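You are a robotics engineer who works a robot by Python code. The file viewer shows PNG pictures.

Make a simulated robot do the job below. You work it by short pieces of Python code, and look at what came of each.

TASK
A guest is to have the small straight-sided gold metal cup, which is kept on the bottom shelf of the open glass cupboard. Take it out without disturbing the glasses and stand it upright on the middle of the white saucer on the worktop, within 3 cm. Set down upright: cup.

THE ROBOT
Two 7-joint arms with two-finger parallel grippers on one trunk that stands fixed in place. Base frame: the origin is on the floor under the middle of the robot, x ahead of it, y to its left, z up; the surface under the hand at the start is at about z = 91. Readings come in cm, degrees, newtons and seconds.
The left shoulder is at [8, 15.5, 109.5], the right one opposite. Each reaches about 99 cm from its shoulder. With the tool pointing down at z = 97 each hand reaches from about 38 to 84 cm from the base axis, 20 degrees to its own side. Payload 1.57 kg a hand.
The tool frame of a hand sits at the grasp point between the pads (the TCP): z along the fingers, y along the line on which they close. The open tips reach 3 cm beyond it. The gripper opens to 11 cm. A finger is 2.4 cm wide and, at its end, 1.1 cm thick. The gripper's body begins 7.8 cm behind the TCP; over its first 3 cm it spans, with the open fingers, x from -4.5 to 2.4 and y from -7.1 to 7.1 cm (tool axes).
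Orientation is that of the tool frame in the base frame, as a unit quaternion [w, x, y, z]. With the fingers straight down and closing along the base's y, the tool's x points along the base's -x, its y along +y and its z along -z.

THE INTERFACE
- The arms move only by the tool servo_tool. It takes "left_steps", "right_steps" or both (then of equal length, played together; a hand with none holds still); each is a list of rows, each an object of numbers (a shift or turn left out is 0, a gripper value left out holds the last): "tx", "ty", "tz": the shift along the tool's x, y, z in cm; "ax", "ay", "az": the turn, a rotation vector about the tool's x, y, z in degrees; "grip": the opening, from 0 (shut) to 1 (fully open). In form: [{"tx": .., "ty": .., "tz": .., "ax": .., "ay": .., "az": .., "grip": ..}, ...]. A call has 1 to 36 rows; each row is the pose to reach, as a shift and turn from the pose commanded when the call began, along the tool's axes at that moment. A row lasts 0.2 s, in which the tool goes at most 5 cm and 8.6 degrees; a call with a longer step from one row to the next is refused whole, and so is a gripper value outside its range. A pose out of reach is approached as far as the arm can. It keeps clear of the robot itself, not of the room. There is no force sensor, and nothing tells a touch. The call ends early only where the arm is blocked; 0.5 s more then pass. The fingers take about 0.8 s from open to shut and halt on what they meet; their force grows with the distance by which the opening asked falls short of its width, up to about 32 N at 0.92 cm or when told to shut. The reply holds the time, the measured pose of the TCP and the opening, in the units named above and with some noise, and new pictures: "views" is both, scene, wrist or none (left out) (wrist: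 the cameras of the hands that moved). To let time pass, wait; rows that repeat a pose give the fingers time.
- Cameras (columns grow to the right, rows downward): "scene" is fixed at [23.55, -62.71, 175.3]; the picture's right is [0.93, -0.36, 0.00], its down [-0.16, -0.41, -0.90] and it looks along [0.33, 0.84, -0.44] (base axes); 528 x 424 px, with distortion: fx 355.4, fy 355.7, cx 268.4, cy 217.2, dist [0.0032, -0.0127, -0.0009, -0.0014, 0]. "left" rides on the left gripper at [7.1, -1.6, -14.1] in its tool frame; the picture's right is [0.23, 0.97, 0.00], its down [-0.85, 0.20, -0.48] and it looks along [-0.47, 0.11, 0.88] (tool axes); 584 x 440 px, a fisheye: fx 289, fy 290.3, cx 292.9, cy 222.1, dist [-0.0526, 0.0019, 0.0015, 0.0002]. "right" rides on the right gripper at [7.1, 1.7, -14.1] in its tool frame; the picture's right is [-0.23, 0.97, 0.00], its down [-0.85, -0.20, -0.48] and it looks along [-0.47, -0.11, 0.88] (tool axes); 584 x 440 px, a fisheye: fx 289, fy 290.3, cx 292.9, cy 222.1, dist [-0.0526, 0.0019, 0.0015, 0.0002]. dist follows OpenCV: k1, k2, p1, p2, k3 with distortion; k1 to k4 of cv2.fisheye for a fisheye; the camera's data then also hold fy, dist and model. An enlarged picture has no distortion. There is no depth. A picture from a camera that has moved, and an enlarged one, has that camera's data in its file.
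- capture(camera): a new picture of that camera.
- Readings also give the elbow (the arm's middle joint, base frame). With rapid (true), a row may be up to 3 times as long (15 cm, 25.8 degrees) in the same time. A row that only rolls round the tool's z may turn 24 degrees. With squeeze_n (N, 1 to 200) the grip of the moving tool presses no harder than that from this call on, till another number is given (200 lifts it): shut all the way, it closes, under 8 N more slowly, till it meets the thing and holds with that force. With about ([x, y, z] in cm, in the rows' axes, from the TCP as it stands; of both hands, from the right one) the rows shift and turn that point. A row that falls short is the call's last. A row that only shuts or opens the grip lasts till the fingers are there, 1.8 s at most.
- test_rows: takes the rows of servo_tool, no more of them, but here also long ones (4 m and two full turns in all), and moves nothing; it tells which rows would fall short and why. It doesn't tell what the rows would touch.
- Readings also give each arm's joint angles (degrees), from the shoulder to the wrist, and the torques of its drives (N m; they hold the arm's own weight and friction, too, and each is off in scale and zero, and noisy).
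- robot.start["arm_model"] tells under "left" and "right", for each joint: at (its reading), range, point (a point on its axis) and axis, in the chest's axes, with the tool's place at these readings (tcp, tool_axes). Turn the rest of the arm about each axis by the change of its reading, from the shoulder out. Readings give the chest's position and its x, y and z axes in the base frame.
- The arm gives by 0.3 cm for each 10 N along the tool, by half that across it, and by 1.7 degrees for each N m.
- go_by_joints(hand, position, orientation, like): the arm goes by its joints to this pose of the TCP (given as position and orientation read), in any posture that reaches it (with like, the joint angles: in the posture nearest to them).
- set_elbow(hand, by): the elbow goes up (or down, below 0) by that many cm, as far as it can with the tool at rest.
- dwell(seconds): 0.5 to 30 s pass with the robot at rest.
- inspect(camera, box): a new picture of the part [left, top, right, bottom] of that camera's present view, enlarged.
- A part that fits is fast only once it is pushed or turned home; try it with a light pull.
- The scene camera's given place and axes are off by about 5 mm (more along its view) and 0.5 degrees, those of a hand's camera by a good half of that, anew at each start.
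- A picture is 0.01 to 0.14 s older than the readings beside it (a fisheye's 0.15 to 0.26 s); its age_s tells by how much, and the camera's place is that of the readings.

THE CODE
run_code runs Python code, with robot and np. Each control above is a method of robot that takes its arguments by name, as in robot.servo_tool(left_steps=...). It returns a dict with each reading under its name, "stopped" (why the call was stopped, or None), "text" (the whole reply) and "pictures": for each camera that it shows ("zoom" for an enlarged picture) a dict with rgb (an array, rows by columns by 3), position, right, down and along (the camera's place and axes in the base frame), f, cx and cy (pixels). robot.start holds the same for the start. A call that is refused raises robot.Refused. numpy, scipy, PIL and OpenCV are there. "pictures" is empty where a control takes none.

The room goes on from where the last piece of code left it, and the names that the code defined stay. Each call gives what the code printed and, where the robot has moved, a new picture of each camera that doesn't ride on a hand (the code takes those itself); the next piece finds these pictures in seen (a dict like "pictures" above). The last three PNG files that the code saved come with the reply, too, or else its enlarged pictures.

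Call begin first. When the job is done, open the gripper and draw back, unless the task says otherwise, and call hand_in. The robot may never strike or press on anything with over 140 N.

Request:
begin()

```text
The code runs in /workdir/runs/start0.
clock: 0.0
left_position: [19.88, 58.25, 134.03]
left_orientation: [0.0, 0.0, 1.0, 0.0]
left_width: 11.02
left_joint angles: [68.4, 1.9, -3.2, 67.3, -2.8, 102.1, -72.4]
left_joint torques: [0.06, -14.24, 1.16, -7.85, -0.14, -0.17, 0.05]
left_elbow: [9.83, 26.86, 147.51]
right_position: [49.5, -15.33, 134.11]
right_orientation: [-0.001, 0.001, 1.0, -0.001]
right_width: 11.02
right_joint angles: [-12.4, 6.6, -1.9, 73.5, -9.0, 101.4, 8.8]
right_joint torques: [-0.85, -8.39, 0.99, -10.96, 0.02, -0.19, -0.18]
right_elbow: [16.05, -19.86, 147.48]
chest position: [8.21, 0.03, 109.47]
chest axes: [[1.0, 0.0, -0.002], [0.0, 1.0, -0.0007], [0.002, 0.0007, 1.0]]
at 0 s; pictures: scene
```

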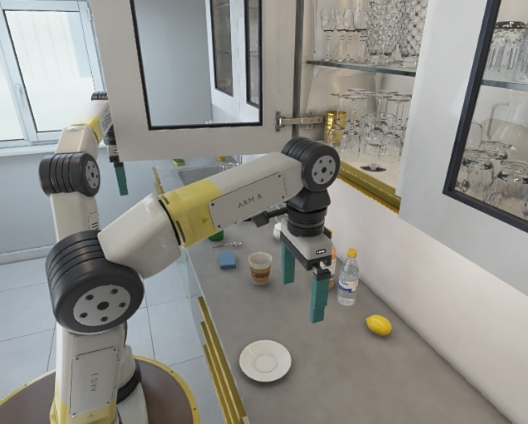

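```python
from PIL import Image
import json
print({k:(v if k not in('pictures','text') else None) for k,v in robot.start.items()})
r=robot.capture(camera="left"); Image.fromarray(r['pictures']['left']['rgb']).save('l.png')
print(r['text']); print({k:v for k,v in r['pictures']['left'].items() if k!='rgb'})
r=robot.capture(camera="right"); Image.fromarray(r['pictures']['right']['rgb']).save('r.png')
r=robot.inspect(camera="scene",box=[290,60,440,210]); Image.fromarray(r['pictures']['zoom']['rgb']).save('z.png')
print({k:v for k,v in r['pictures']['zoom'].items() if k!='rgb'})
```

```text
{'stopped': None, 'text': None, 'clock': 0.0, 'left_position': [19.88, 58.25, 134.03], 'left_orientation': [0.0, 0.0, 1.0, 0.0], 'left_width': 11.02, 'left_joint angles': [68.4, 1.9, -3.2, 67.3, -2.8, 102.1, -72.4], 'left_joint torques': [0.06, -14.24, 1.16, -7.85, -0.14, -0.17, 0.05], 'left_elbow': [9.83, 26.86, 147.51], 'right_position': [49.5, -15.33, 134.11], 'right_orientation': [-0.001, 0.001, 1.0, -0.001], 'right_width': 11.02, 'right_joint angles': [-12.4, 6.6, -1.9, 73.5, -9.0, 101.4, 8.8], 'right_joint torques': [-0.85, -8.39, 0.99, -10.96, 0.02, -0.19, -0.18], 'right_elbow': [16.05, -19.86, 147.48], 'chest position': [8.21, 0.03, 109.47], 'chest axes': [[1.0, 0.0, -0.002], [0.0, 1.0, -0.0007], [0.002, 0.0007, 1.0]], 'pictures': None, 'arm_model': {'left': {'at': [68.39, 1.87, -3.17, 67.27, -2.79, 102.12, -72.35], 'range': [[-129.0, 129.0], [-84.0, 118.0], [-147.0, 147.0], [2.0, 147.0], [-164.0, 164.0], [-115.0, 115.0], [-172.0, 172.0]], 'point': [[-0.19, 13.04, -14.77], [-0.22, 15.42, 0.04], [-0.11, 17.64, 11.59], [1.39, 26.4, 37.85], [4.25, 36.05, 43.97], [11.24, 58.08, 48.98], [11.26, 58.08, 41.98]], 'axis': [[-0.002, 0.1586, 0.9873], [-0.9296, 0.3637, -0.0603], [-0.01, -0.1885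, -0.982], [-0.9485, 0.3126, -0.0503], [-0.2958, -0.9315, -0.2117], [-0.9529, 0.3032, -0.0027], [-0.0031, -0.0008, 1.0]], 'slides': [False, False, False, False, False, False, False], 'tcp': [11.32, 58.1, 24.68], 'tool_axes': [[-1.0, 0.0, -0.0031], [0.0, 1.0, 0.0008], [0.0031, 0.0008, -1.0]]}, 'right': {'at': [-12.37, 6.56, -1.91, 73.49, -8.99, 101.44, 8.79], 'range': [[-129.0, 129.0], [-84.0, 118.0], [-147.0, 147.0], [2.0, 147.0], [-164.0, 164.0], [-115.0, 115.0], [-172.0, 172.0]], 'point': [[-0.19, -13.18, -14.79], [-0.22, -15.58, 0.02], [1.07, -17.17, 11.6], [7.84, -20.11, 38.32], [17.95, -19.16, 44.29], [40.84, -15.62, 49.05], [40.86, -15.62, 42.05]], 'axis': [[0.002, 0.16, -0.9871], [-0.2146, 0.9642, 0.1559], [0.1096, -0.1348, 0.9848], [-0.1821, 0.9713, 0.1532], [0.968, 0.1497, 0.2014], [-0.1529, 0.9882, 0.0002], [0.003, 0.0007, -1.0]], 'slides': [False, False, False, False, False, False, False], 'tcp': [40.92, -15.6, 24.76], 'tool_axes': [[-1.0, 0.0, -0.003], [0.0, 1.0, 0.0007], [0.003, 0.0007, -1.0]]}}}
taken
{'position': array([ 12.8 ,  56.68, 148.12]), 'right': array([-2.274e-01,  9.738e-01,  7.000e-04]), 'down': array([0.856 , 0.1995, 0.477 ]), 'along': array([ 0.4643,  0.109 , -0.8789]), 'f': 289.0, 'cx': 292.9, 'cy': 222.1, 'fy': 290.3, 'dist': array([-0.0526,  0.0019,  0.0015,  0.0002]), 'model': 'fisheye', 'age_s': 0.203}
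{'position': array([ 23.55, -62.71, 175.3 ]), 'right': array([ 0.9315, -0.3637,  0.    ]), 'down': array([-0.1593, -0.408 , -0.899 ]), 'along': array([ 0.3269,  0.8374, -0.438 ]), 'f': 1007.0, 'cx': -10.5, 'cy': 445.1, 'age_s': 0.028}
at 0 s; pictures: l.png, r.png, z.png
```

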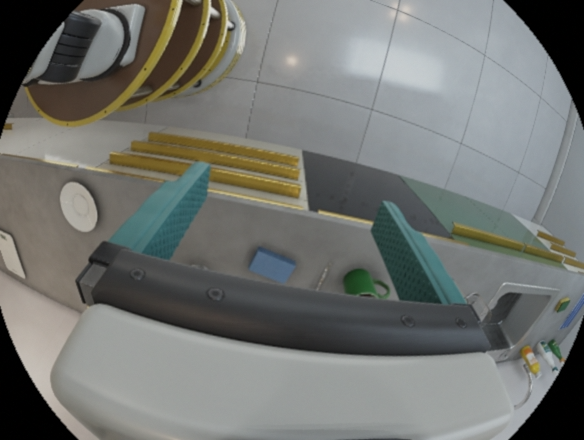

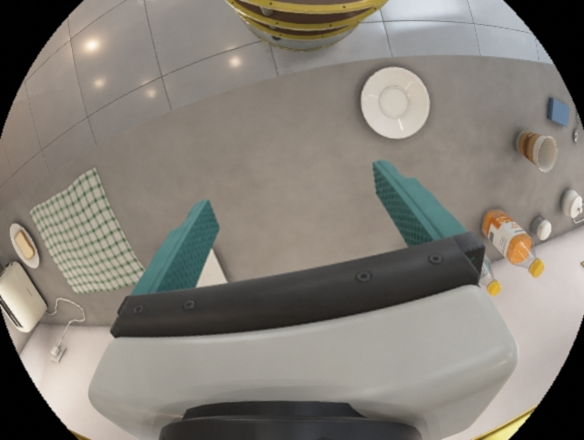

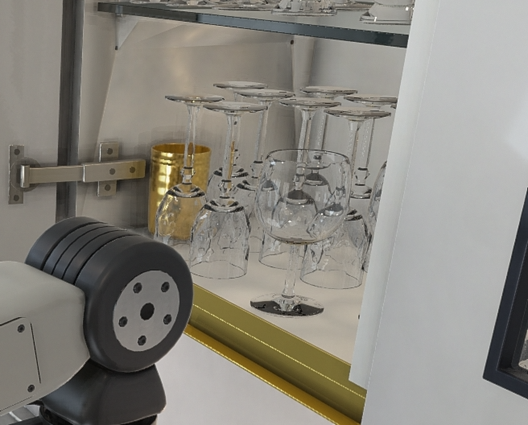

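```python
import cv2
from scipy.spatial.transform import Rotation as Rot
def ray(p,u,v):
    f=p['f'];fy=p.get('fy',f)
    if 'dist' in p and p.get('model')=='fisheye':
        K=np.array([[f,0,p['cx']],[0,fy,p['cy']],[0,0,1.]])
        x,y=(u-p['cx'])/f,(v-p['cy'])/fy
        td=np.hypot(x,y); t=td; k=p['dist']
        for i in range(20):
            t=t-(t*(1+k[0]*t**2+k[1]*t**4+k[2]*t**6+k[3]*t**8)-td)/(1+3*k[0]*t**2+5*k[1]*t**4+7*k[2]*t**6+9*k[3]*t**8)
        s=np.sin(t)/max(td,1e-9)
        d=np.array([x*s,y*s,np.cos(t)])
    elif 'dist' in p:
        K=np.array([[f,0,p['cx']],[0,fy,p['cy']],[0,0,1.]])
        q=cv2.undistortPoints(np.array([[[u,v]]],float),K,np.array(p['dist'],float))[0,0]
        d=np.array([q[0],q[1],1])
    else:
        d=np.array([(u-p['cx'])/f,(v-p['cy'])/fy,1])
    w=d[0]*np.array(p['right'])+d[1]*np.array(p['down'])+d[2]*np.array(p['along'])
    return np.array(p['position'],float),w/np.linalg.norm(w)
def proj(p,X):
    X=np.array(X,float)-p['position']
    d=np.array([X@p['right'],X@p['down'],X@p['along']])
    f=p['f'];fy=p.get('fy',f)
    if p.get('model')=='fisheye':
        r=np.hypot(d[0],d[1]);t=np.arctan2(r,d[2]);k=p['dist']
        td=t*(1+k[0]*t**2+k[1]*t**4+k[2]*t**6+k[3]*t**8)
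        return np.array([p['cx']+f*td*d[0]/max(r,1e-9),p['cy']+fy*td*d[1]/max(r,1e-9)])
    if 'dist' in p:
        K=np.array([[f,0,p['cx']],[0,fy,p['cy']],[0,0,1.]])
        return cv2.projectPoints(d[None],np.zeros(3),np.zeros(3),K,np.array(p['dist'],float))[0][0,0]
    return np.array([p['cx']+f*d[0]/d[2],p['cy']+fy*d[1]/d[2]])
def hit(p,u,v,val,ax=2):
    o,d=ray(p,u,v); return o+d*(val-o[ax])/d[ax]
def tri(*obs):
    A=np.zeros((3,3));b=np.zeros(3);R=[ray(*o) for o in obs]
    for o,d in R:
        M=np.eye(3)-np.outer(d,d);A+=M;b+=M@o
    X=np.linalg.solve(A,b)
    return X.round(2),[round(float(np.linalg.norm(np.cross(X-o,d))),2) for o,d in R]
P={}
def save(p,name,scale=1):
    im=Image.fromarray(p['rgb'])
    if scale!=1: im=im.resize((int(im.width*scale),int(im.height*scale)),Image.LANCZOS)
    im.save(name+'.png'); P[name]=p
def cap(cam,name,scale=1):
    p=robot.capture(camera=cam)['pictures'][cam]; save(p,name,scale); return p
def zoom(cam,box,name,scale=1):
    p=robot.inspect(camera=cam,box=box)['pictures']['zoom']; save(p,name,scale); return p
P['z0']=r['pictures']['zoom']
P['r0']=robot.capture(camera='right')['pictures']['right']
P['l0']=robot.capture(camera='left')['pictures']['left']
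cap('scene','s0',2)
zoom('scene',[300,85,380,165],'z1',2)
print(P['s0'].keys())
print(tri((P['s0'],265,360),(P['r0'],394,102),(P['l0'],79,207)))
```

```text
dict_keys(['position', 'right', 'down', 'along', 'f', 'cx', 'cy', 'fy', 'dist', 'model', 'age_s', 'rgb'])
(array([50.12,  5.85, 93.18]), [0.96, 1.08, 0.51])
at 0 s; pictures: s0.png, z1.png
```

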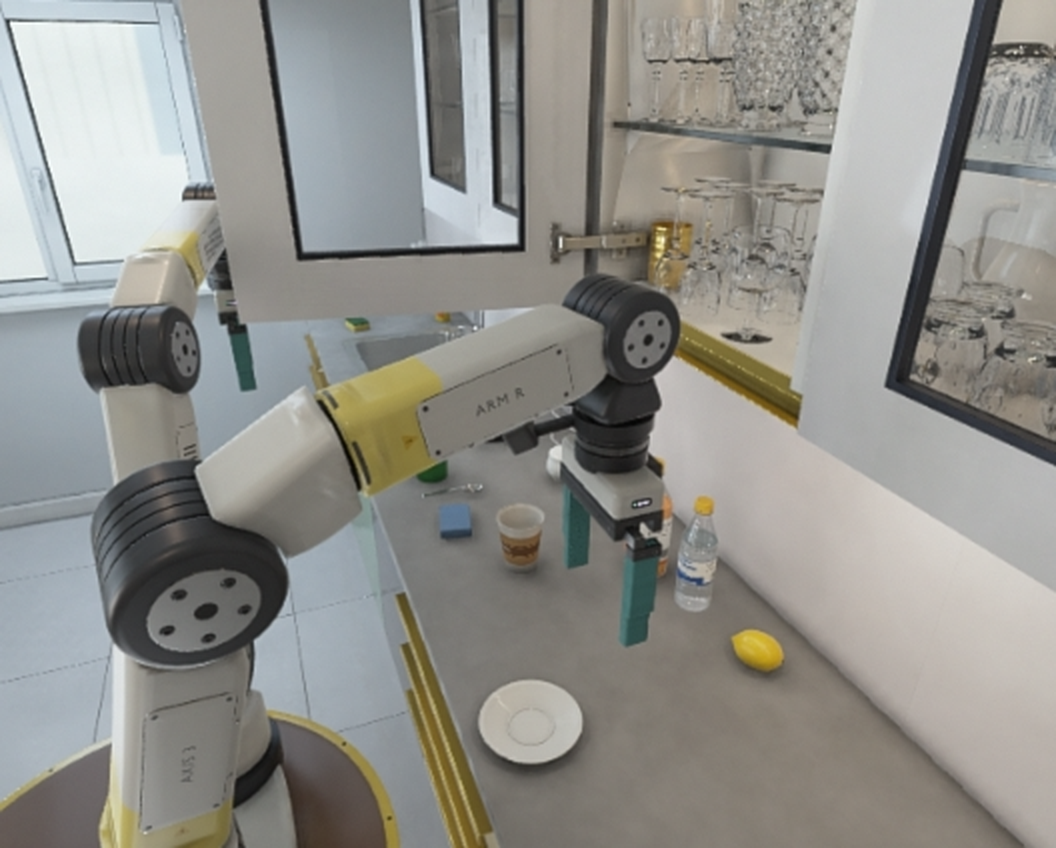

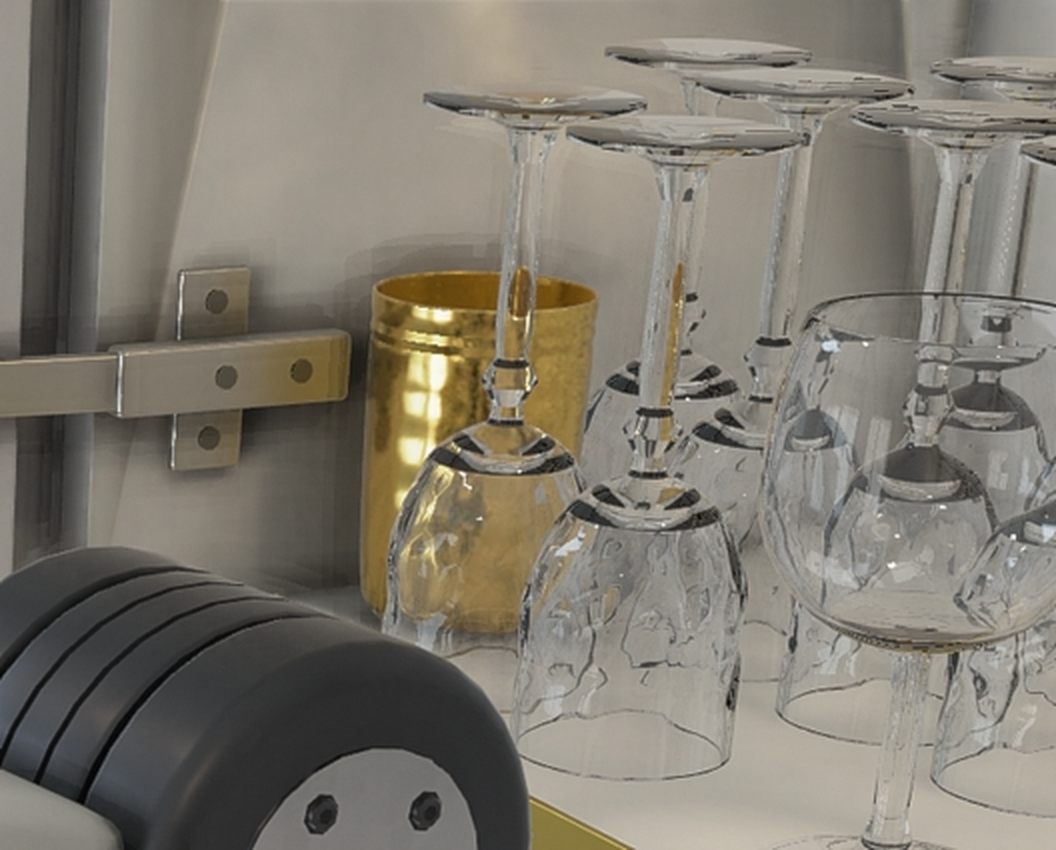

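```python
s=P['s0']
print('wall base',hit(s,410,335,91),hit(s,490,405,91))
print('counter edge',hit(s,200,290,91),hit(s,248,420,91))
print('saucer',hit(s,265,363,91.5),hit(P['r0'],394,102,91.5),hit(P['l0'],79,207,91.5))
for x in (65,70,75,80):
    print(x,'hinge-door bottom',hit(s,295,155,x,0).round(1),'right door corner',hit(s,400,215,x,0).round(1),'cup rim',hit(s,336,113,x+8,0).round(1), 'shelf',hit(s,308,62,x,0).round(1))
for y in (25,30,35,40,45):
    print(y,'door corner',hit(s,122,160,y,1).round(1),hit(s,280,156,y,1).round(1),hit(s,90,0,y,1).round(1))
print('left tcp',proj(s,[19.88,58.25,134.03]),proj(s,[49.5,-15.33,134.11]))
zoom('right',[380,300,584,440],'z2',1)
zoom('scene',[60,0,360,240],'z3',2)
```

```text
wall base [97.51145648  1.00473713 91.        ] [ 99.69273736 -26.66485172  91.        ]
counter edge [39.1611908  48.94467324 91.        ] [39.74822423 -7.32299451 91.        ]
saucer [49.81165056  7.23226331 91.5       ] [50.52025629  5.29822178 91.5       ] [51.57808785  4.72740808 91.5       ]
65 hinge-door bottom [ 65.   23.4 147.9] right door corner [ 65.  -19.3 148.7] cup rim [ 73.   17.  159.6] shelf [ 65.   18.  171.5]
70 hinge-door bottom [ 70.   33.7 144.6] right door corner [ 70.  -14.1 145.5] cup rim [ 78.  25. 158.] shelf [ 70.   27.8 171. ]
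75 hinge-door bottom [ 75.   44.1 141.3] right door corner [ 75.   -8.8 142.2] cup rim [ 83.   33.1 156.4] shelf [ 75.   37.5 170.6]
80 hinge-door bottom [ 80.   54.5 138. ] right door corner [ 80.   -3.6 139. ] cup rim [ 88.   41.1 154.8] shelf [ 80.   47.3 170.1]
25 door corner [ 21.   25.  150.8] [ 61.2  25.  147.5] [ 20.6  25.  183. ]
30 door corner [ 20.9  30.  149.4] [ 63.4  30.  146. ] [ 20.4  30.  183.4]
35 door corner [ 20.7  35.  148. ] [ 65.5  35.  144.4] [ 20.2  35.  183.8]
40 door corner [ 20.6  40.  146.6] [ 67.7  40.  142.8] [ 20.1  40.  184.3]
45 door corner [ 20.4  45.  145.2] [ 69.8  45.  141.2] [ 19.9  45.  184.7]
left tcp [125.51016984 181.97958071] [305.6134454  290.03011651]
at 0 s; pictures: z2.png, z3.png
```

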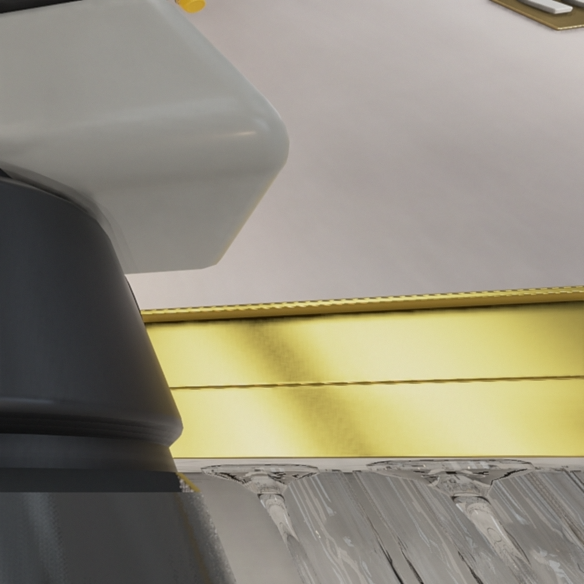

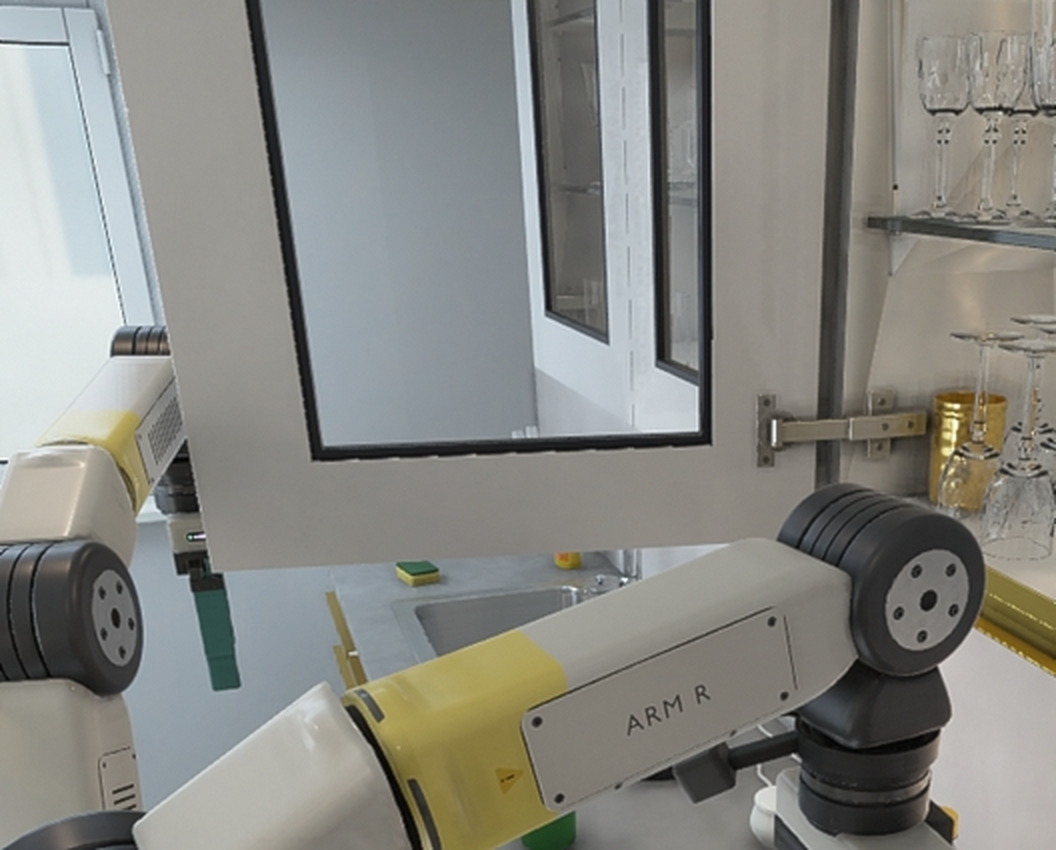

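```python
AM=robot.start['arm_model']; CH=np.array(robot.start['chest position']); CA=np.array(robot.start['chest axes']).T
def fk(hand,q):
    m=AM[hand]; R=np.eye(3); t=np.zeros(3); pts=[]
    for i in range(7):
        a=np.array(m['axis'][i]);a=a/np.linalg.norm(a);p=np.array(m['point'][i])
        pts.append(R@p+t)
        Ri=Rot.from_rotvec(a*np.radians(q[i]-m['at'][i])).as_matrix()
        t=R@(p-Ri@p)+t; R=R@Ri
    tcp=R@np.array(m['tcp'])+t; Rt=R@np.array(m['tool_axes']).T
    return CH+CA@tcp, CA@Rt, np.array([CH+CA@p for p in pts])
def q2R(q): return Rot.from_quat([q[1],q[2],q[3],q[0]]).as_matrix()
def R2q(R):
    q=Rot.from_matrix(R).as_quat(); return [float(q[3]),float(q[0]),float(q[1]),float(q[2])]
print(fk('right',robot.start['right_joint angles']))
def mkR(yaw,pitch,roll):
    # z along heading yaw, pitched down by pitch; roll 0: tool x (camera) up
    y,p=np.radians([yaw,pitch])
    z=np.array([np.cos(y)*np.cos(p),np.sin(y)*np.cos(p),-np.sin(p)])
    x=np.array([np.cos(y)*np.sin(p),np.sin(y)*np.sin(p),np.cos(p)])
    R=np.column_stack([x,np.cross(z,x),z])
    return R@Rot.from_rotvec([0,0,np.radians(roll)]).as_matrix()
from scipy.optimize import least_squares
def ik(hand,pos,R,q0,w=0.002):
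    rg=np.array(AM[hand]['range'],float); q0=np.array(q0,float)
    def f(q):
        p,Rq,_=fk(hand,q)
        return np.r_[p-pos,30*Rot.from_matrix(R.T@Rq).as_rotvec(),w*(q-q0)]
    s=least_squares(f,np.clip(q0,rg[:,0]+2.1,rg[:,1]-2.1),bounds=(rg[:,0]+2,rg[:,1]-2))
    return s.x,np.linalg.norm(s.fun[:6])
rng=np.random.default_rng(0)
def iks(hand,pos,R,n=20):
    rg=np.array(AM[hand]['range'],float); out=[]
    for i in range(n):
        q,e=ik(hand,np.array(pos,float),R,rng.uniform(rg[:,0],rg[:,1])*0.7)
        if e<0.1: out.append(q); print(q.round(0),'elbow',fk(hand,q)[2][3].round(0))
    return out
for pos,R in [([50,5,155],mkR(10,10,0)),([76,20,153],mkR(10,10,0))]:
    print(pos); iks('right',pos,R)
```

```text
(array([ 49.20842672, -15.51766188, 134.13001707]), array([[-1.00000583e+00, -6.13649581e-04,  9.80305506e-04],
       [-6.17370266e-04,  1.00000028e+00, -2.23266672e-04],
       [-9.80167819e-04, -2.23869112e-04, -1.00000648e+00]]), array([[  7.99042   , -13.160353  ,  94.689606  ],
       [  7.99003971, -15.549986  , 109.501346  ],
       [  9.31101675, -17.12932176, 121.07933902],
       [ 16.15190835, -20.04169081, 147.78436751],
       [ 26.27743326, -19.0782054 , 153.7258772 ],
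       [ 49.17748609, -15.51523994, 158.42019175],
       [ 49.18335209, -15.52170359, 151.42015291]]))
[50, 5, 155]
[ 81. -63.  35.  96.  86.  65. 141.] elbow [  5.  14. 135.]
[  45.   27.  129.   96.  -96.   78. -114.] elbow [ 21. -30. 144.]
[  70.  -56.   41.   96. -106.  -52.  -36.] elbow [ -0.  10. 138.]
[ 46. -37.  51.  96.  30.  29. 170.] elbow [ -5.  -3. 145.]
[ -13.  -14.   30.   96.  -56.   39. -125.] elbow [  2. -21. 148.]
[ -11.  -14.   31.   96.  -55.   38. -125.] elbow [  1. -21. 148.]
[ -19.  -13.   25.   96.  -59.   40. -123.] elbow [  2. -22. 148.]
[  64.  -51.   44.   96. -114.  -45.  -33.] elbow [ -2.   7. 140.]
[ 26. -25.  50.  96. 162. -27.  28.] elbow [ -4. -13. 147.]
[ 50. -40.  50.  96.  40.  32. 163.] elbow [ -5.  -1. 144.]
[ 51. -41.  50.  96.  41.  32. 162.] elbow [ -5.  -1. 144.]
[ 46. -37.  51.  96.  30.  29. 170.] elbow [ -5.  -3. 145.]
[ 12. -19.  45.  96. 141. -32.  44.] elbow [ -1. -17. 148.]
[ 74. -59.  39.  96.  79.  57. 142.] elbow [  2.  12. 137.]
[  33.  -29.   51.   96.   -4.   26. -163.] elbow [ -4. -10. 146.]
[  3. -17.  40.  96. 133. -34.  49.] elbow [ -0. -19. 148.]
[ -55.  -11.   -2.   96.  -69.   48. -118.] elbow [  6. -25. 148.]
[ 69. -55.  42.  96.  73.  51. 144.] elbow [ -0.  10. 139.]
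[76, 20, 153]
[ -27.   39.   38.   39.  -83.   51. -133.] elbow [ 31.  -6. 140.]
[ -61.   45.  -66.   39. -162.  -37.   15.] elbow [ 25.   4. 140.]
[-19.  50.  83.  39.  61. -65.  44.] elbow [ 36.  -6. 136.]
[-22.  62. 121.  39.  25. -74.  33.] elbow [ 38.  -3. 132.]
[-21.  45.  65.  39.  76. -59.  47.] elbow [ 34.  -7. 138.]
[-19.  49.  81.  39.  63. -64.  45.] elbow [ 35.  -6. 136.]
[ -33.   37.   21.   39.  -69.   46. -134.] elbow [ 29.  -5. 141.]
[ -28.   39.   35.   39.  -81.   50. -133.] elbow [ 31.  -6. 140.]
[-28.  69. 145.  39.   1. -77.  23.] elbow [ 38.   0. 129.]
[ -30.   38.   30.   39.  -77.   49. -133.] elbow [ 30.  -5. 140.]
[ -28.   39.   37.   39.  -82.   51. -133.] elbow [ 31.  -6. 140.]
[-24.  41.  50.  39.  88. -55.  48.] elbow [ 32.  -6. 139.]
[-19.  49.  79.  39.  64. -64.  45.] elbow [ 35.  -6. 137.]
[-19.  48.  76.  39.  67. -62.  45.] elbow [ 35.  -7. 137.]
[-26.  40.  42.  39.  94. -52.  47.] elbow [ 31.  -6. 140.]
[ -38.   36.    8.   39.  -60.   44. -136.] elbow [ 28.  -4. 141.]
[ 117.  -48.  104.   39.   32.   38. -170.] elbow [ 25.   5. 139.]
[-19.  54.  97.  39.  48. -69.  41.] elbow [ 37.  -6. 135.]
at 0 s; pictures: none, as the robot has not moved
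```

```python
from scipy.spatial.transform import Slerp
ST={'r':robot.start}
CMD={'right':(np.array(robot.start['right_position']),q2R(robot.start['right_orientation']))}
def rows_to(way,hand='right',v=2.5,w=6.,grip=None):
    p0,R0=CMD[hand]; rows=[]; pa,Ra=p0,R0
    for pb,Rb in way:
        pb=np.array(pb,float); rv=Rot.from_matrix(Ra.T@Rb).as_rotvec()
        n=max(1,int(np.ceil(max(np.linalg.norm(pb-pa)/v,np.degrees(np.linalg.norm(rv))/w))))
        for i in range(1,n+1):
            p=pa+(pb-pa)*i/n; R=Ra@Rot.from_rotvec(rv*i/n).as_matrix()
            rows.append((p,R))
        pa,Ra=pb,Rb
    return rows
def enc(poses,p0,R0,grip=None):
    out=[]
    for p,R in poses:
        t=R0.T@(p-p0); a=np.degrees(Rot.from_matrix(R0.T@R).as_rotvec())
        d=dict(tx=t[0],ty=t[1],tz=t[2],ax=a[0],ay=a[1],az=a[2]); d={k:float(x) for k,x in d.items()}
        if grip is not None: d['grip']=float(grip)
        out.append(d)
    return out
def show(r,hand='right'):
    R=q2R(r[hand+'_orientation'])
    print('t',r['clock'],'stop',r['stopped'],'pos',r[hand+'_position'],'z',R[:,2].round(3),'x',R[:,0].round(3),'w',r[hand+'_width'],'\n q',r[hand+'_joint angles'],'elbow',r[hand+'_elbow'],'\n tq',r[hand+'_joint torques'])
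def move(way,hand='right',v=2.5,w=6.,grip=None,quiet=False,**kw):
    poses=rows_to(way,hand,v,w)
    while poses:
        ch,poses=poses[:24],poses[24:]
        p0,R0=CMD[hand]
        r=robot.servo_tool(**{hand+'_steps':enc(ch,p0,R0,grip)},**kw)
        ST['r']=r
        pm=np.array(r[hand+'_position']);Rm=q2R(r[hand+'_orientation'])
        e=np.linalg.norm(pm-ch[-1][0]);ea=np.degrees(Rot.from_matrix(Rm.T@ch[-1][1]).magnitude())
        if r['stopped'] or e>1 or ea>3:
            print('DEVIATION',e,ea,r['text']); CMD[hand]=(pm,Rm); show(r,hand); return False
        CMD[hand]=ch[-1]
    if not quiet: show(r,hand); print(' err',(pm-ch[-1][0]).round(2),round(ea,2))
    return True
def test(way,hand='right'):
    p0,R0=CMD[hand]
    poses=rows_to(way,hand,8,20)
    print(robot.test_rows(**{hand+'_steps':enc(poses,p0,R0)})['text'])
way=[([46,-15,140],mkR(0,60,110)),([48,-8,150],mkR(10,20,50)),([50,0,153],mkR(15,5,0))]
print(mkR(0,90,180).round(2))
test(way)
q=robot.start['right_joint angles']
for p,R in rows_to(way,v=5,w=15):
    q,e=ik('right',p,R,q); print(p.round(0),q.round(0),round(e,2),fk('right',q)[2][[3,5]].round(0).tolist())
```

```text
[[-1. -0.  0.]
 [-0.  1.  0.]
 [-0. -0. -1.]]
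right hand would fall short: row 11 (row 11: joint 6 at its end (1 is at the shoulder); short by 1.9 cm and 228.0 degrees; another posture of the arm reaches the last pose)
[ 49. -15. 135.] [-14.   4.  -0.  76. -13.  98.  -0.] 0.0 [[14.0, -20.0, 148.0], [47.0, -14.0, 159.0]]
[ 48. -15. 136.] [-15.   1.   1.  79. -16.  95. -10.] 0.0 [[12.0, -21.0, 148.0], [44.0, -13.0, 160.0]]
[ 48. -15. 137.] [-16.  -3.   1.  82. -18.  91. -20.] 0.0 [[10.0, -21.0, 148.0], [41.0, -13.0, 160.0]]
[ 47. -15. 138.] [-17.  -7.   1.  85. -19.  86. -31.] 0.0 [[7.0, -22.0, 148.0], [39.0, -13.0, 161.0]]
[ 47. -15. 139.] [-19. -10.   0.  88. -19.  82. -42.] 0.0 [[5.0, -23.0, 148.0], [36.0, -14.0, 161.0]]
[ 46. -15. 140.] [-21. -14.  -2.  90. -18.  77. -53.] 0.0 [[3.0, -24.0, 148.0], [34.0, -15.0, 161.0]]
[ 46. -14. 142.] [-23. -16.   1.  92. -23.  73. -59.] 0.0 [[2.0, -24.0, 147.0], [32.0, -13.0, 161.0]]
[ 47. -13. 143.] [-25. -18.   2.  95. -28.  68. -65.] 0.0 [[0.0, -25.0, 147.0], [30.0, -12.0, 161.0]]
[ 47. -12. 145.] [-27. -20.   3.  97. -33.  62. -71.] 0.0 [[-1.0, -26.0, 147.0], [28.0, -11.0, 160.0]]
[ 47. -10. 147.] [-29. -21.   3. 100. -36.  55. -79.] 0.0 [[-1.0, -27.0, 146.0], [27.0, -11.0, 160.0]]
[ 48.  -9. 148.] [-32. -23.   1. 102. -39.  49. -87.] 0.0 [[-2.0, -28.0, 146.0], [26.0, -11.0, 159.0]]
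[ 48.  -8. 150.] [-36. -24.  -2. 103. -41.  42. -97.] 0.0 [[-2.0, -29.0, 145.0], [26.0, -12.0, 158.0]]
[ 48.  -6. 151.] [ -36.  -23.    0.  105.  -48.   39. -102.] 0.0 [[-2.0, -28.0, 145.0], [25.0, -10.0, 157.0]]
[ 49.  -4. 152.] [ -36.  -22.    2.  106.  -55.   35. -107.] 0.0 [[-1.0, -28.0, 146.0], [26.0, -8.0, 157.0]]
[ 50.  -2. 152.] [ -36.  -21.    3.  107.  -62.   31. -113.] 0.0 [[-1.0, -28.0, 146.0], [26.0, -7.0, 156.0]]
[ 50.   0. 153.] [ -37.  -20.    3.  107.  -68.   27. -119.] 0.0 [[0.0, -27.0, 146.0], [27.0, -6.0, 155.0]]
at 0 s; pictures: scene
```

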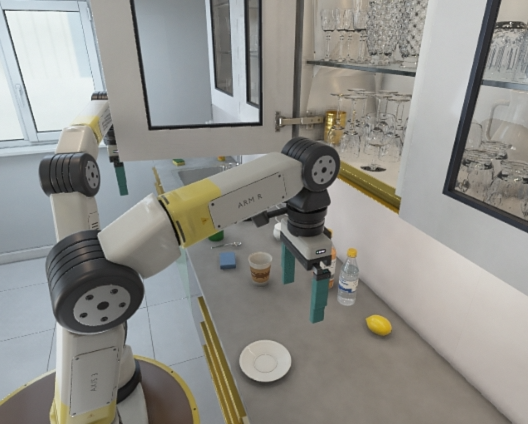

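```python
test(way[:2])
ok=move(way[:1])
if ok:
    test(way[1:])
```

```text
every row is in reach
t 3.8 stop None pos [45.74, -15.2, 139.94] z [ 0.497  0.001 -0.868] x [-0.299 -0.939 -0.172] w 11.02 
 q [-19.2, -14.5, -0.6, 90.8, -17.4, 77.6, -53.9] elbow [2.45, -23.82, 147.61] 
 tq [0.11, -2.22, 1.18, -11.26, -0.19, -0.79, -0.2]
 err [-0.26 -0.2  -0.06] 0.25
every row is in reach
at 4 s; pictures: scene
```

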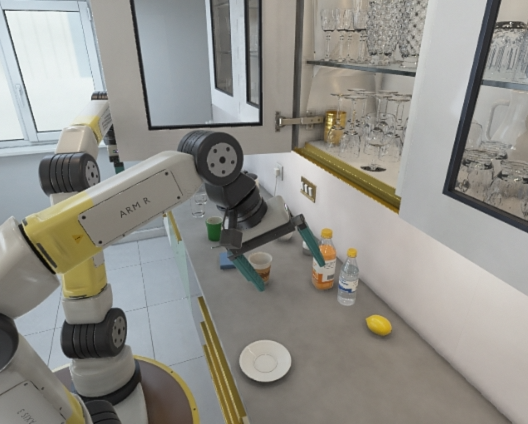

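```python
zoom('scene',[280,85,410,215],'z4',2)
ok=move(way[1:])
cap('right','r1',2)
```

```text
t 8.6 stop None pos [49.66, -0.06, 152.9] z [ 0.963  0.259 -0.082] x [0.078 0.023 0.997] w 11.02 
 q [-34.0, -21.0, 4.9, 108.2, -66.5, 26.4, -119.8] elbow [-1.02, -26.99, 145.92] 
 tq [0.4, -0.53, 0.75, -13.28, -0.59, -0.92, -0.11]
 err [-0.34 -0.06 -0.1 ] 0.35
at 9 s; pictures: scene, z4.png, r1.png
```

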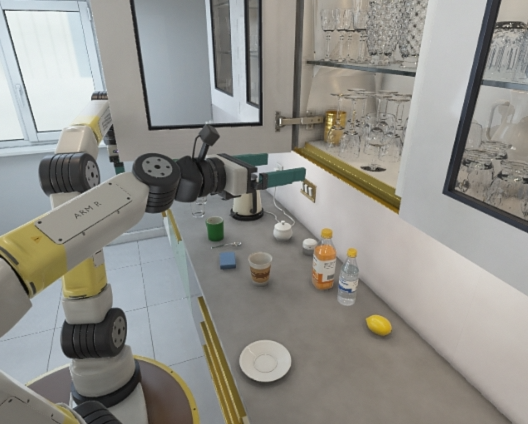

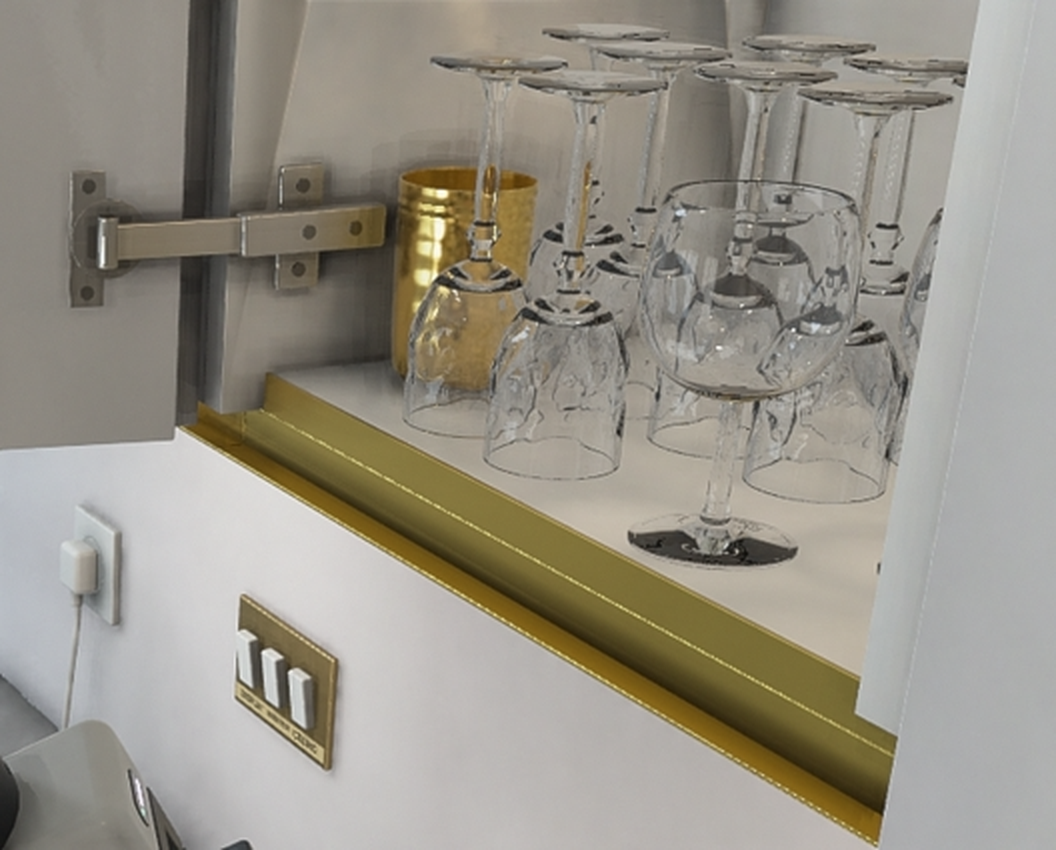

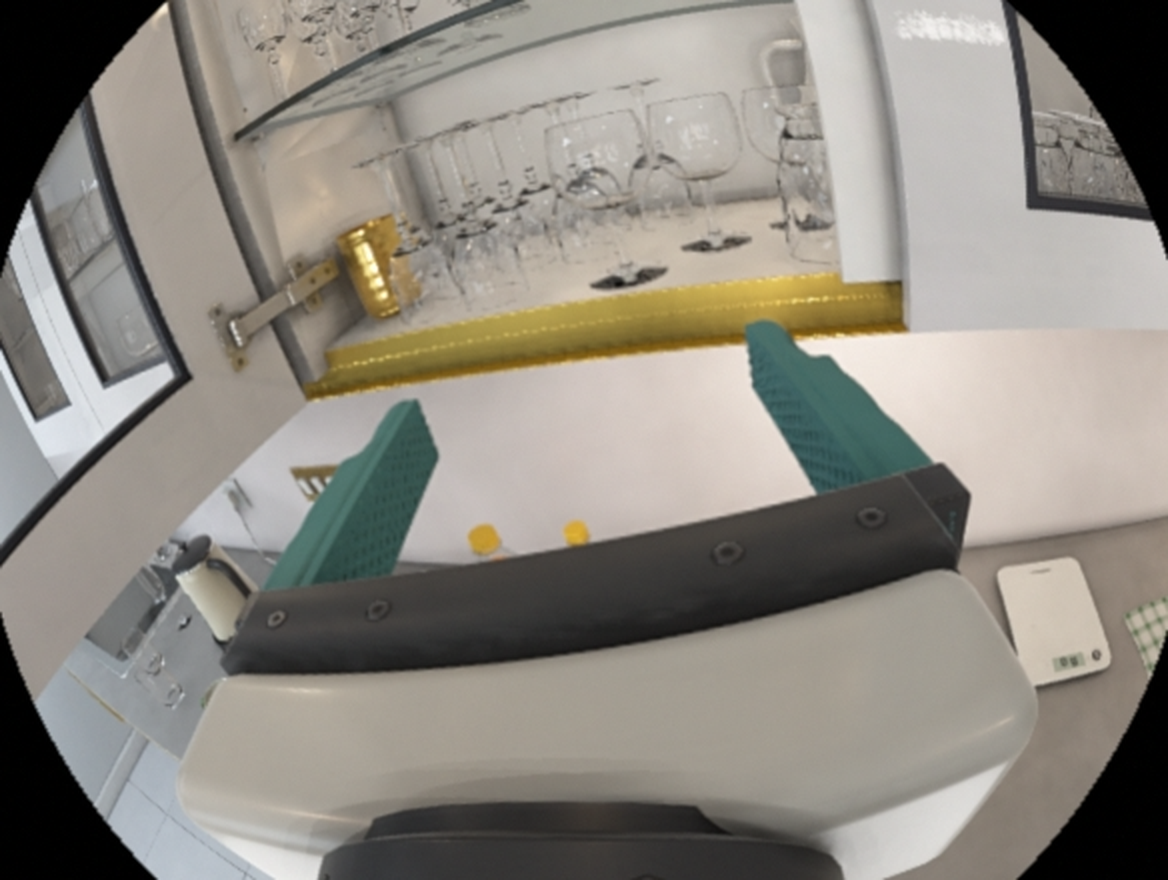

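```python
zoom('right',[95,50,275,210],'z5',2)
z4=P['z4'];r1=P['r1']
def T(*o): return tri(*[(P[n],u/2-0.25,v/2-0.25) for n,u,v in o])
print('shelf front-left corner',T(('z4',267,373),('r1',327,351)))
print('door bottom hinge corner',T(('z4',177,428),('r1',306,402)))
print('cup rim centre',T(('z4',468,178),('r1',366,226)))
print('wine glass foot',T(('z4',713,540),('r1',629,277)))
print('right post bottom',T(('z4',856,715),('r1',843,282)))
print('right door bottom',T(('z4',880,846),('r1',907,330)))
print('glass shelf corner',T(('s0',612,124),('r1',236,135)))
print('door glass corner',T(('s0',523,250),('r1',190,378)))
```

```text
shelf front-left corner (array([ 70.68,  28.73, 149.28]), [0.42, 0.42])
door bottom hinge corner (array([ 66.35,  28.9 , 147.12]), [0.49, 0.49])
cup rim centre (array([ 79.31,  27.08, 157.35]), [0.5, 0.5])
wine glass foot (array([ 76.65,   4.24, 148.64]), [0.07, 0.07])
right post bottom (array([ 71.18, -10.57, 148.56]), [0.27, 0.27])
right door bottom (array([ 69.39, -14.41, 146.04]), [0.18, 0.18])
glass shelf corner (array([ 72.18,  32.49, 170.3 ]), [0.68, 0.68])
door glass corner (array([ 57.48,  29.32, 154.81]), [0.67, 0.67])
at 9 s; pictures: z5.png
```

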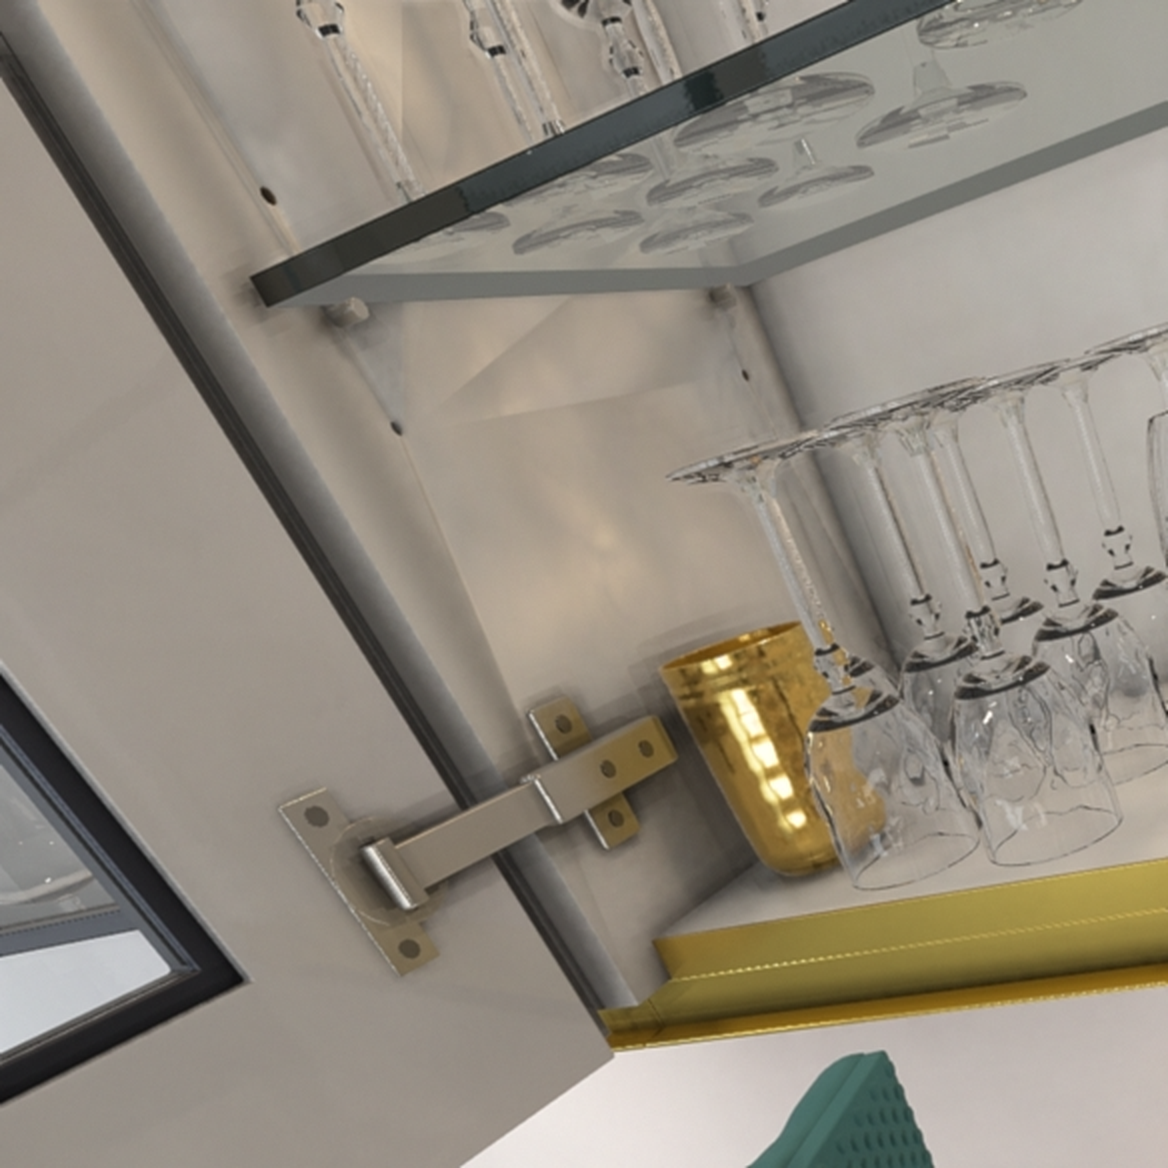

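```python
CMD['right']=(CMD['right'][0]+np.array([-0.3,-0.12,-0.07]),CMD['right'][1])
ok=move([([57,16,157],mkR(12,0,0))])
cap('right','r2',2)
p=P['r2'];c=proj(p,[78,25,156]);print(c)
zoom('right',[int(c[0]-80),int(c[1]-85),int(c[0]+80),int(c[1]+75)],'z6',2)
```

```text
t 10.6 stop None pos [56.94, 16.04, 157.06] z [0.978 0.208 0.   ] x [0. 0. 1.] w 11.02 
 q [-34.0, 5.0, 21.3, 85.0, -88.6, 43.3, -101.5] elbow [13.2, -16.94, 148.65] 
 tq [-0.2, -7.7, 0.72, -12.37, -1.36, -0.52, -0.13]
 err [-0.06  0.04  0.06] 0.02
[262.80642644 150.5314925 ]
at 11 s; pictures: scene, r2.png, z6.png
```

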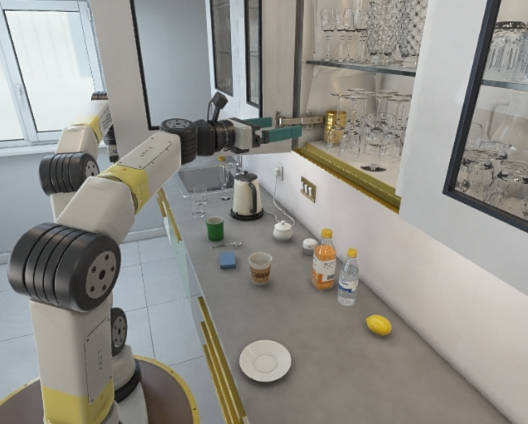

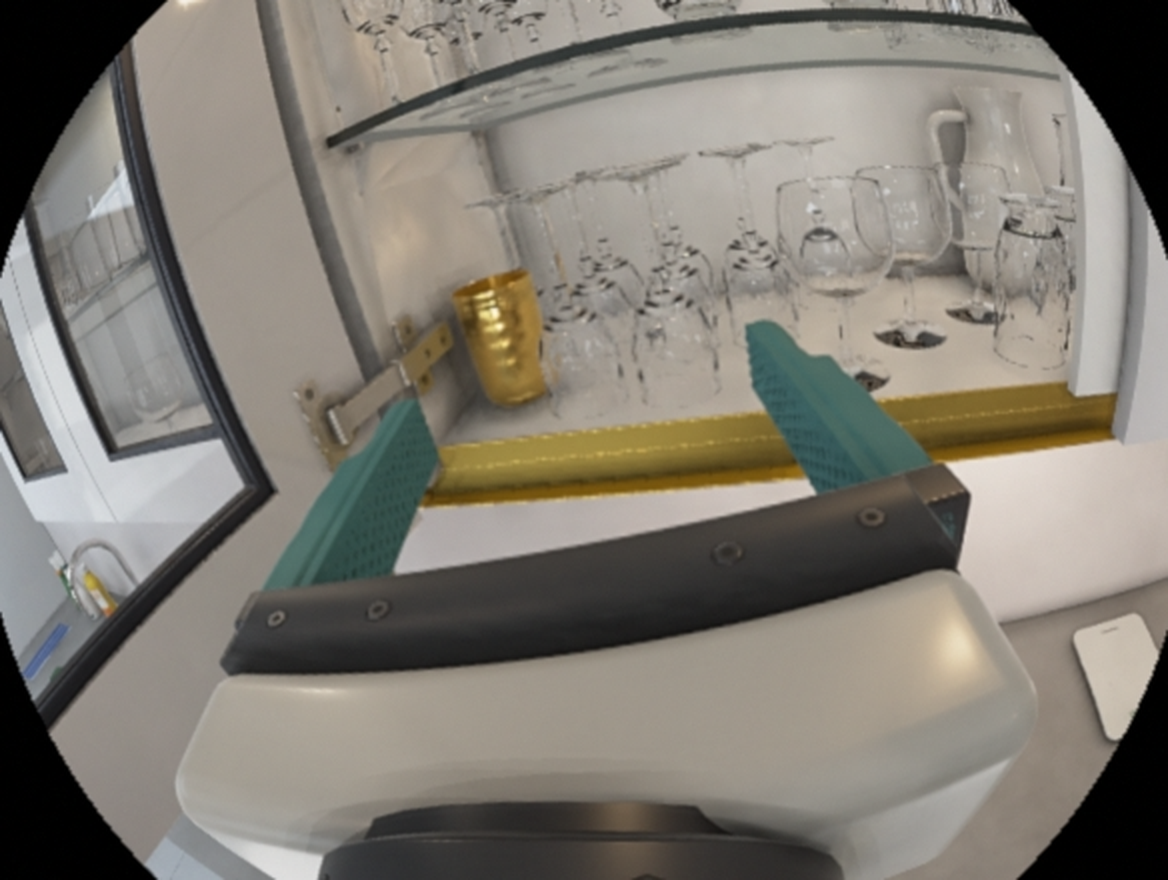

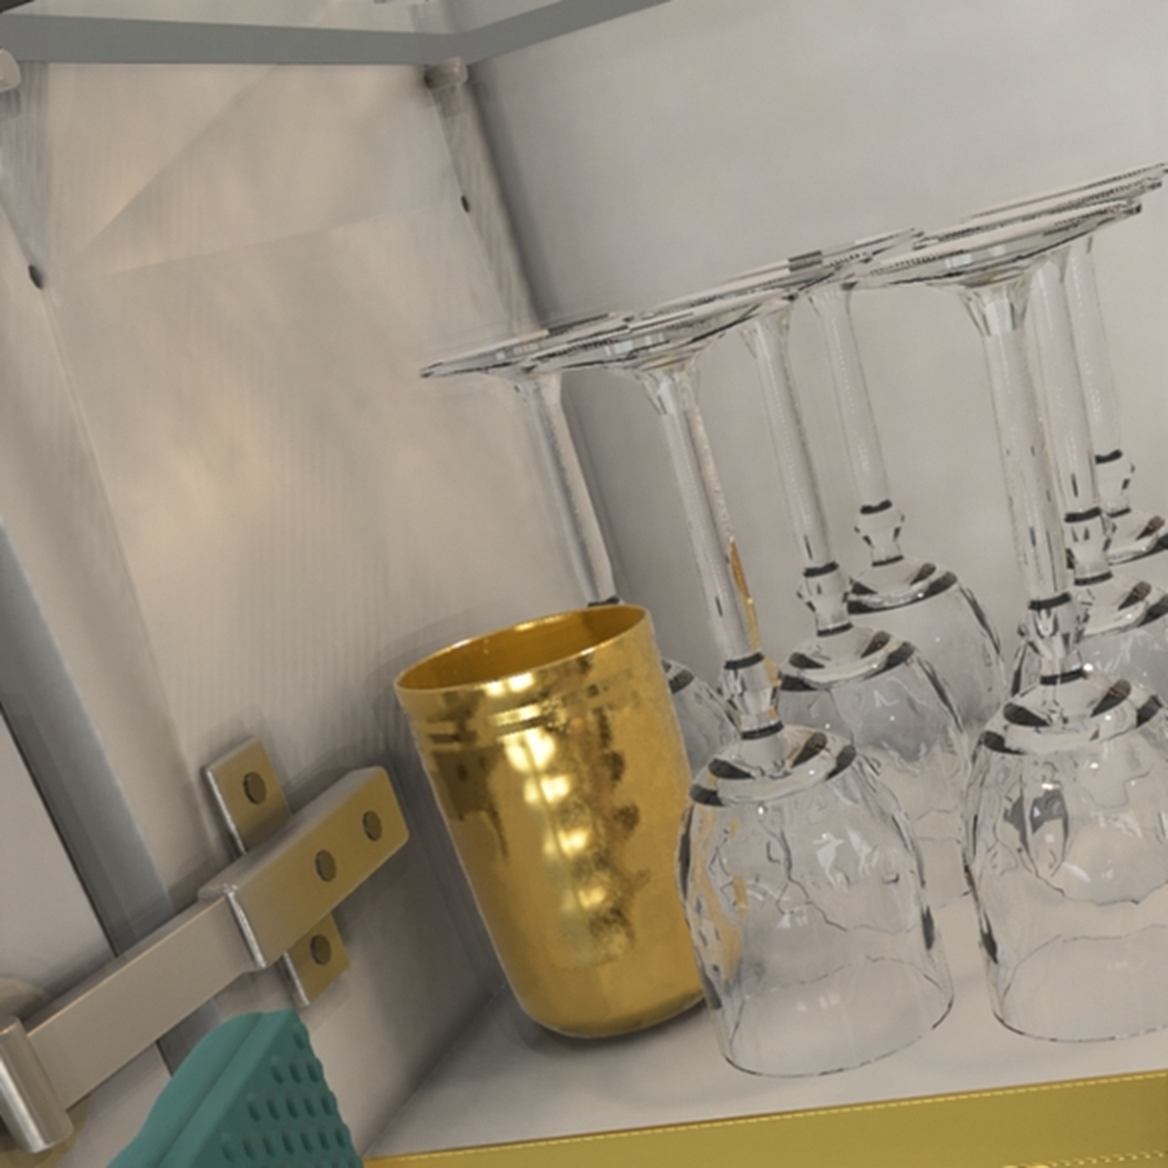

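```python
zoom('right',[100,130,260,290],'z7',2)
ok=move([([60,17,163],mkR(10,0,0))])
cap('right','r3',2)
p=P['r3'];c=proj(p,[77,25,155]);print(c)
zoom('right',[int(c[0]-90),int(c[1]-100),int(c[0]+90),int(c[1]+80)],'z8',2)
```

```text
t 11.7 stop None pos [59.98, 17.23, 163.02] z [ 0.985  0.172 -0.001] x [0.001 0.    1.   ] w 11.02 
 q [-36.1, 13.7, 22.8, 64.8, -82.1, 48.8, -117.0] elbow [17.45, -13.03, 147.77] 
 tq [-0.72, -10.0, 0.92, -11.4, -1.3, -0.85, -0.17]
 err [-0.02  0.23  0.02] 0.13
[271.00569554 212.13795873]
at 12 s; pictures: scene, z7.png, r3.png, z8.png
```

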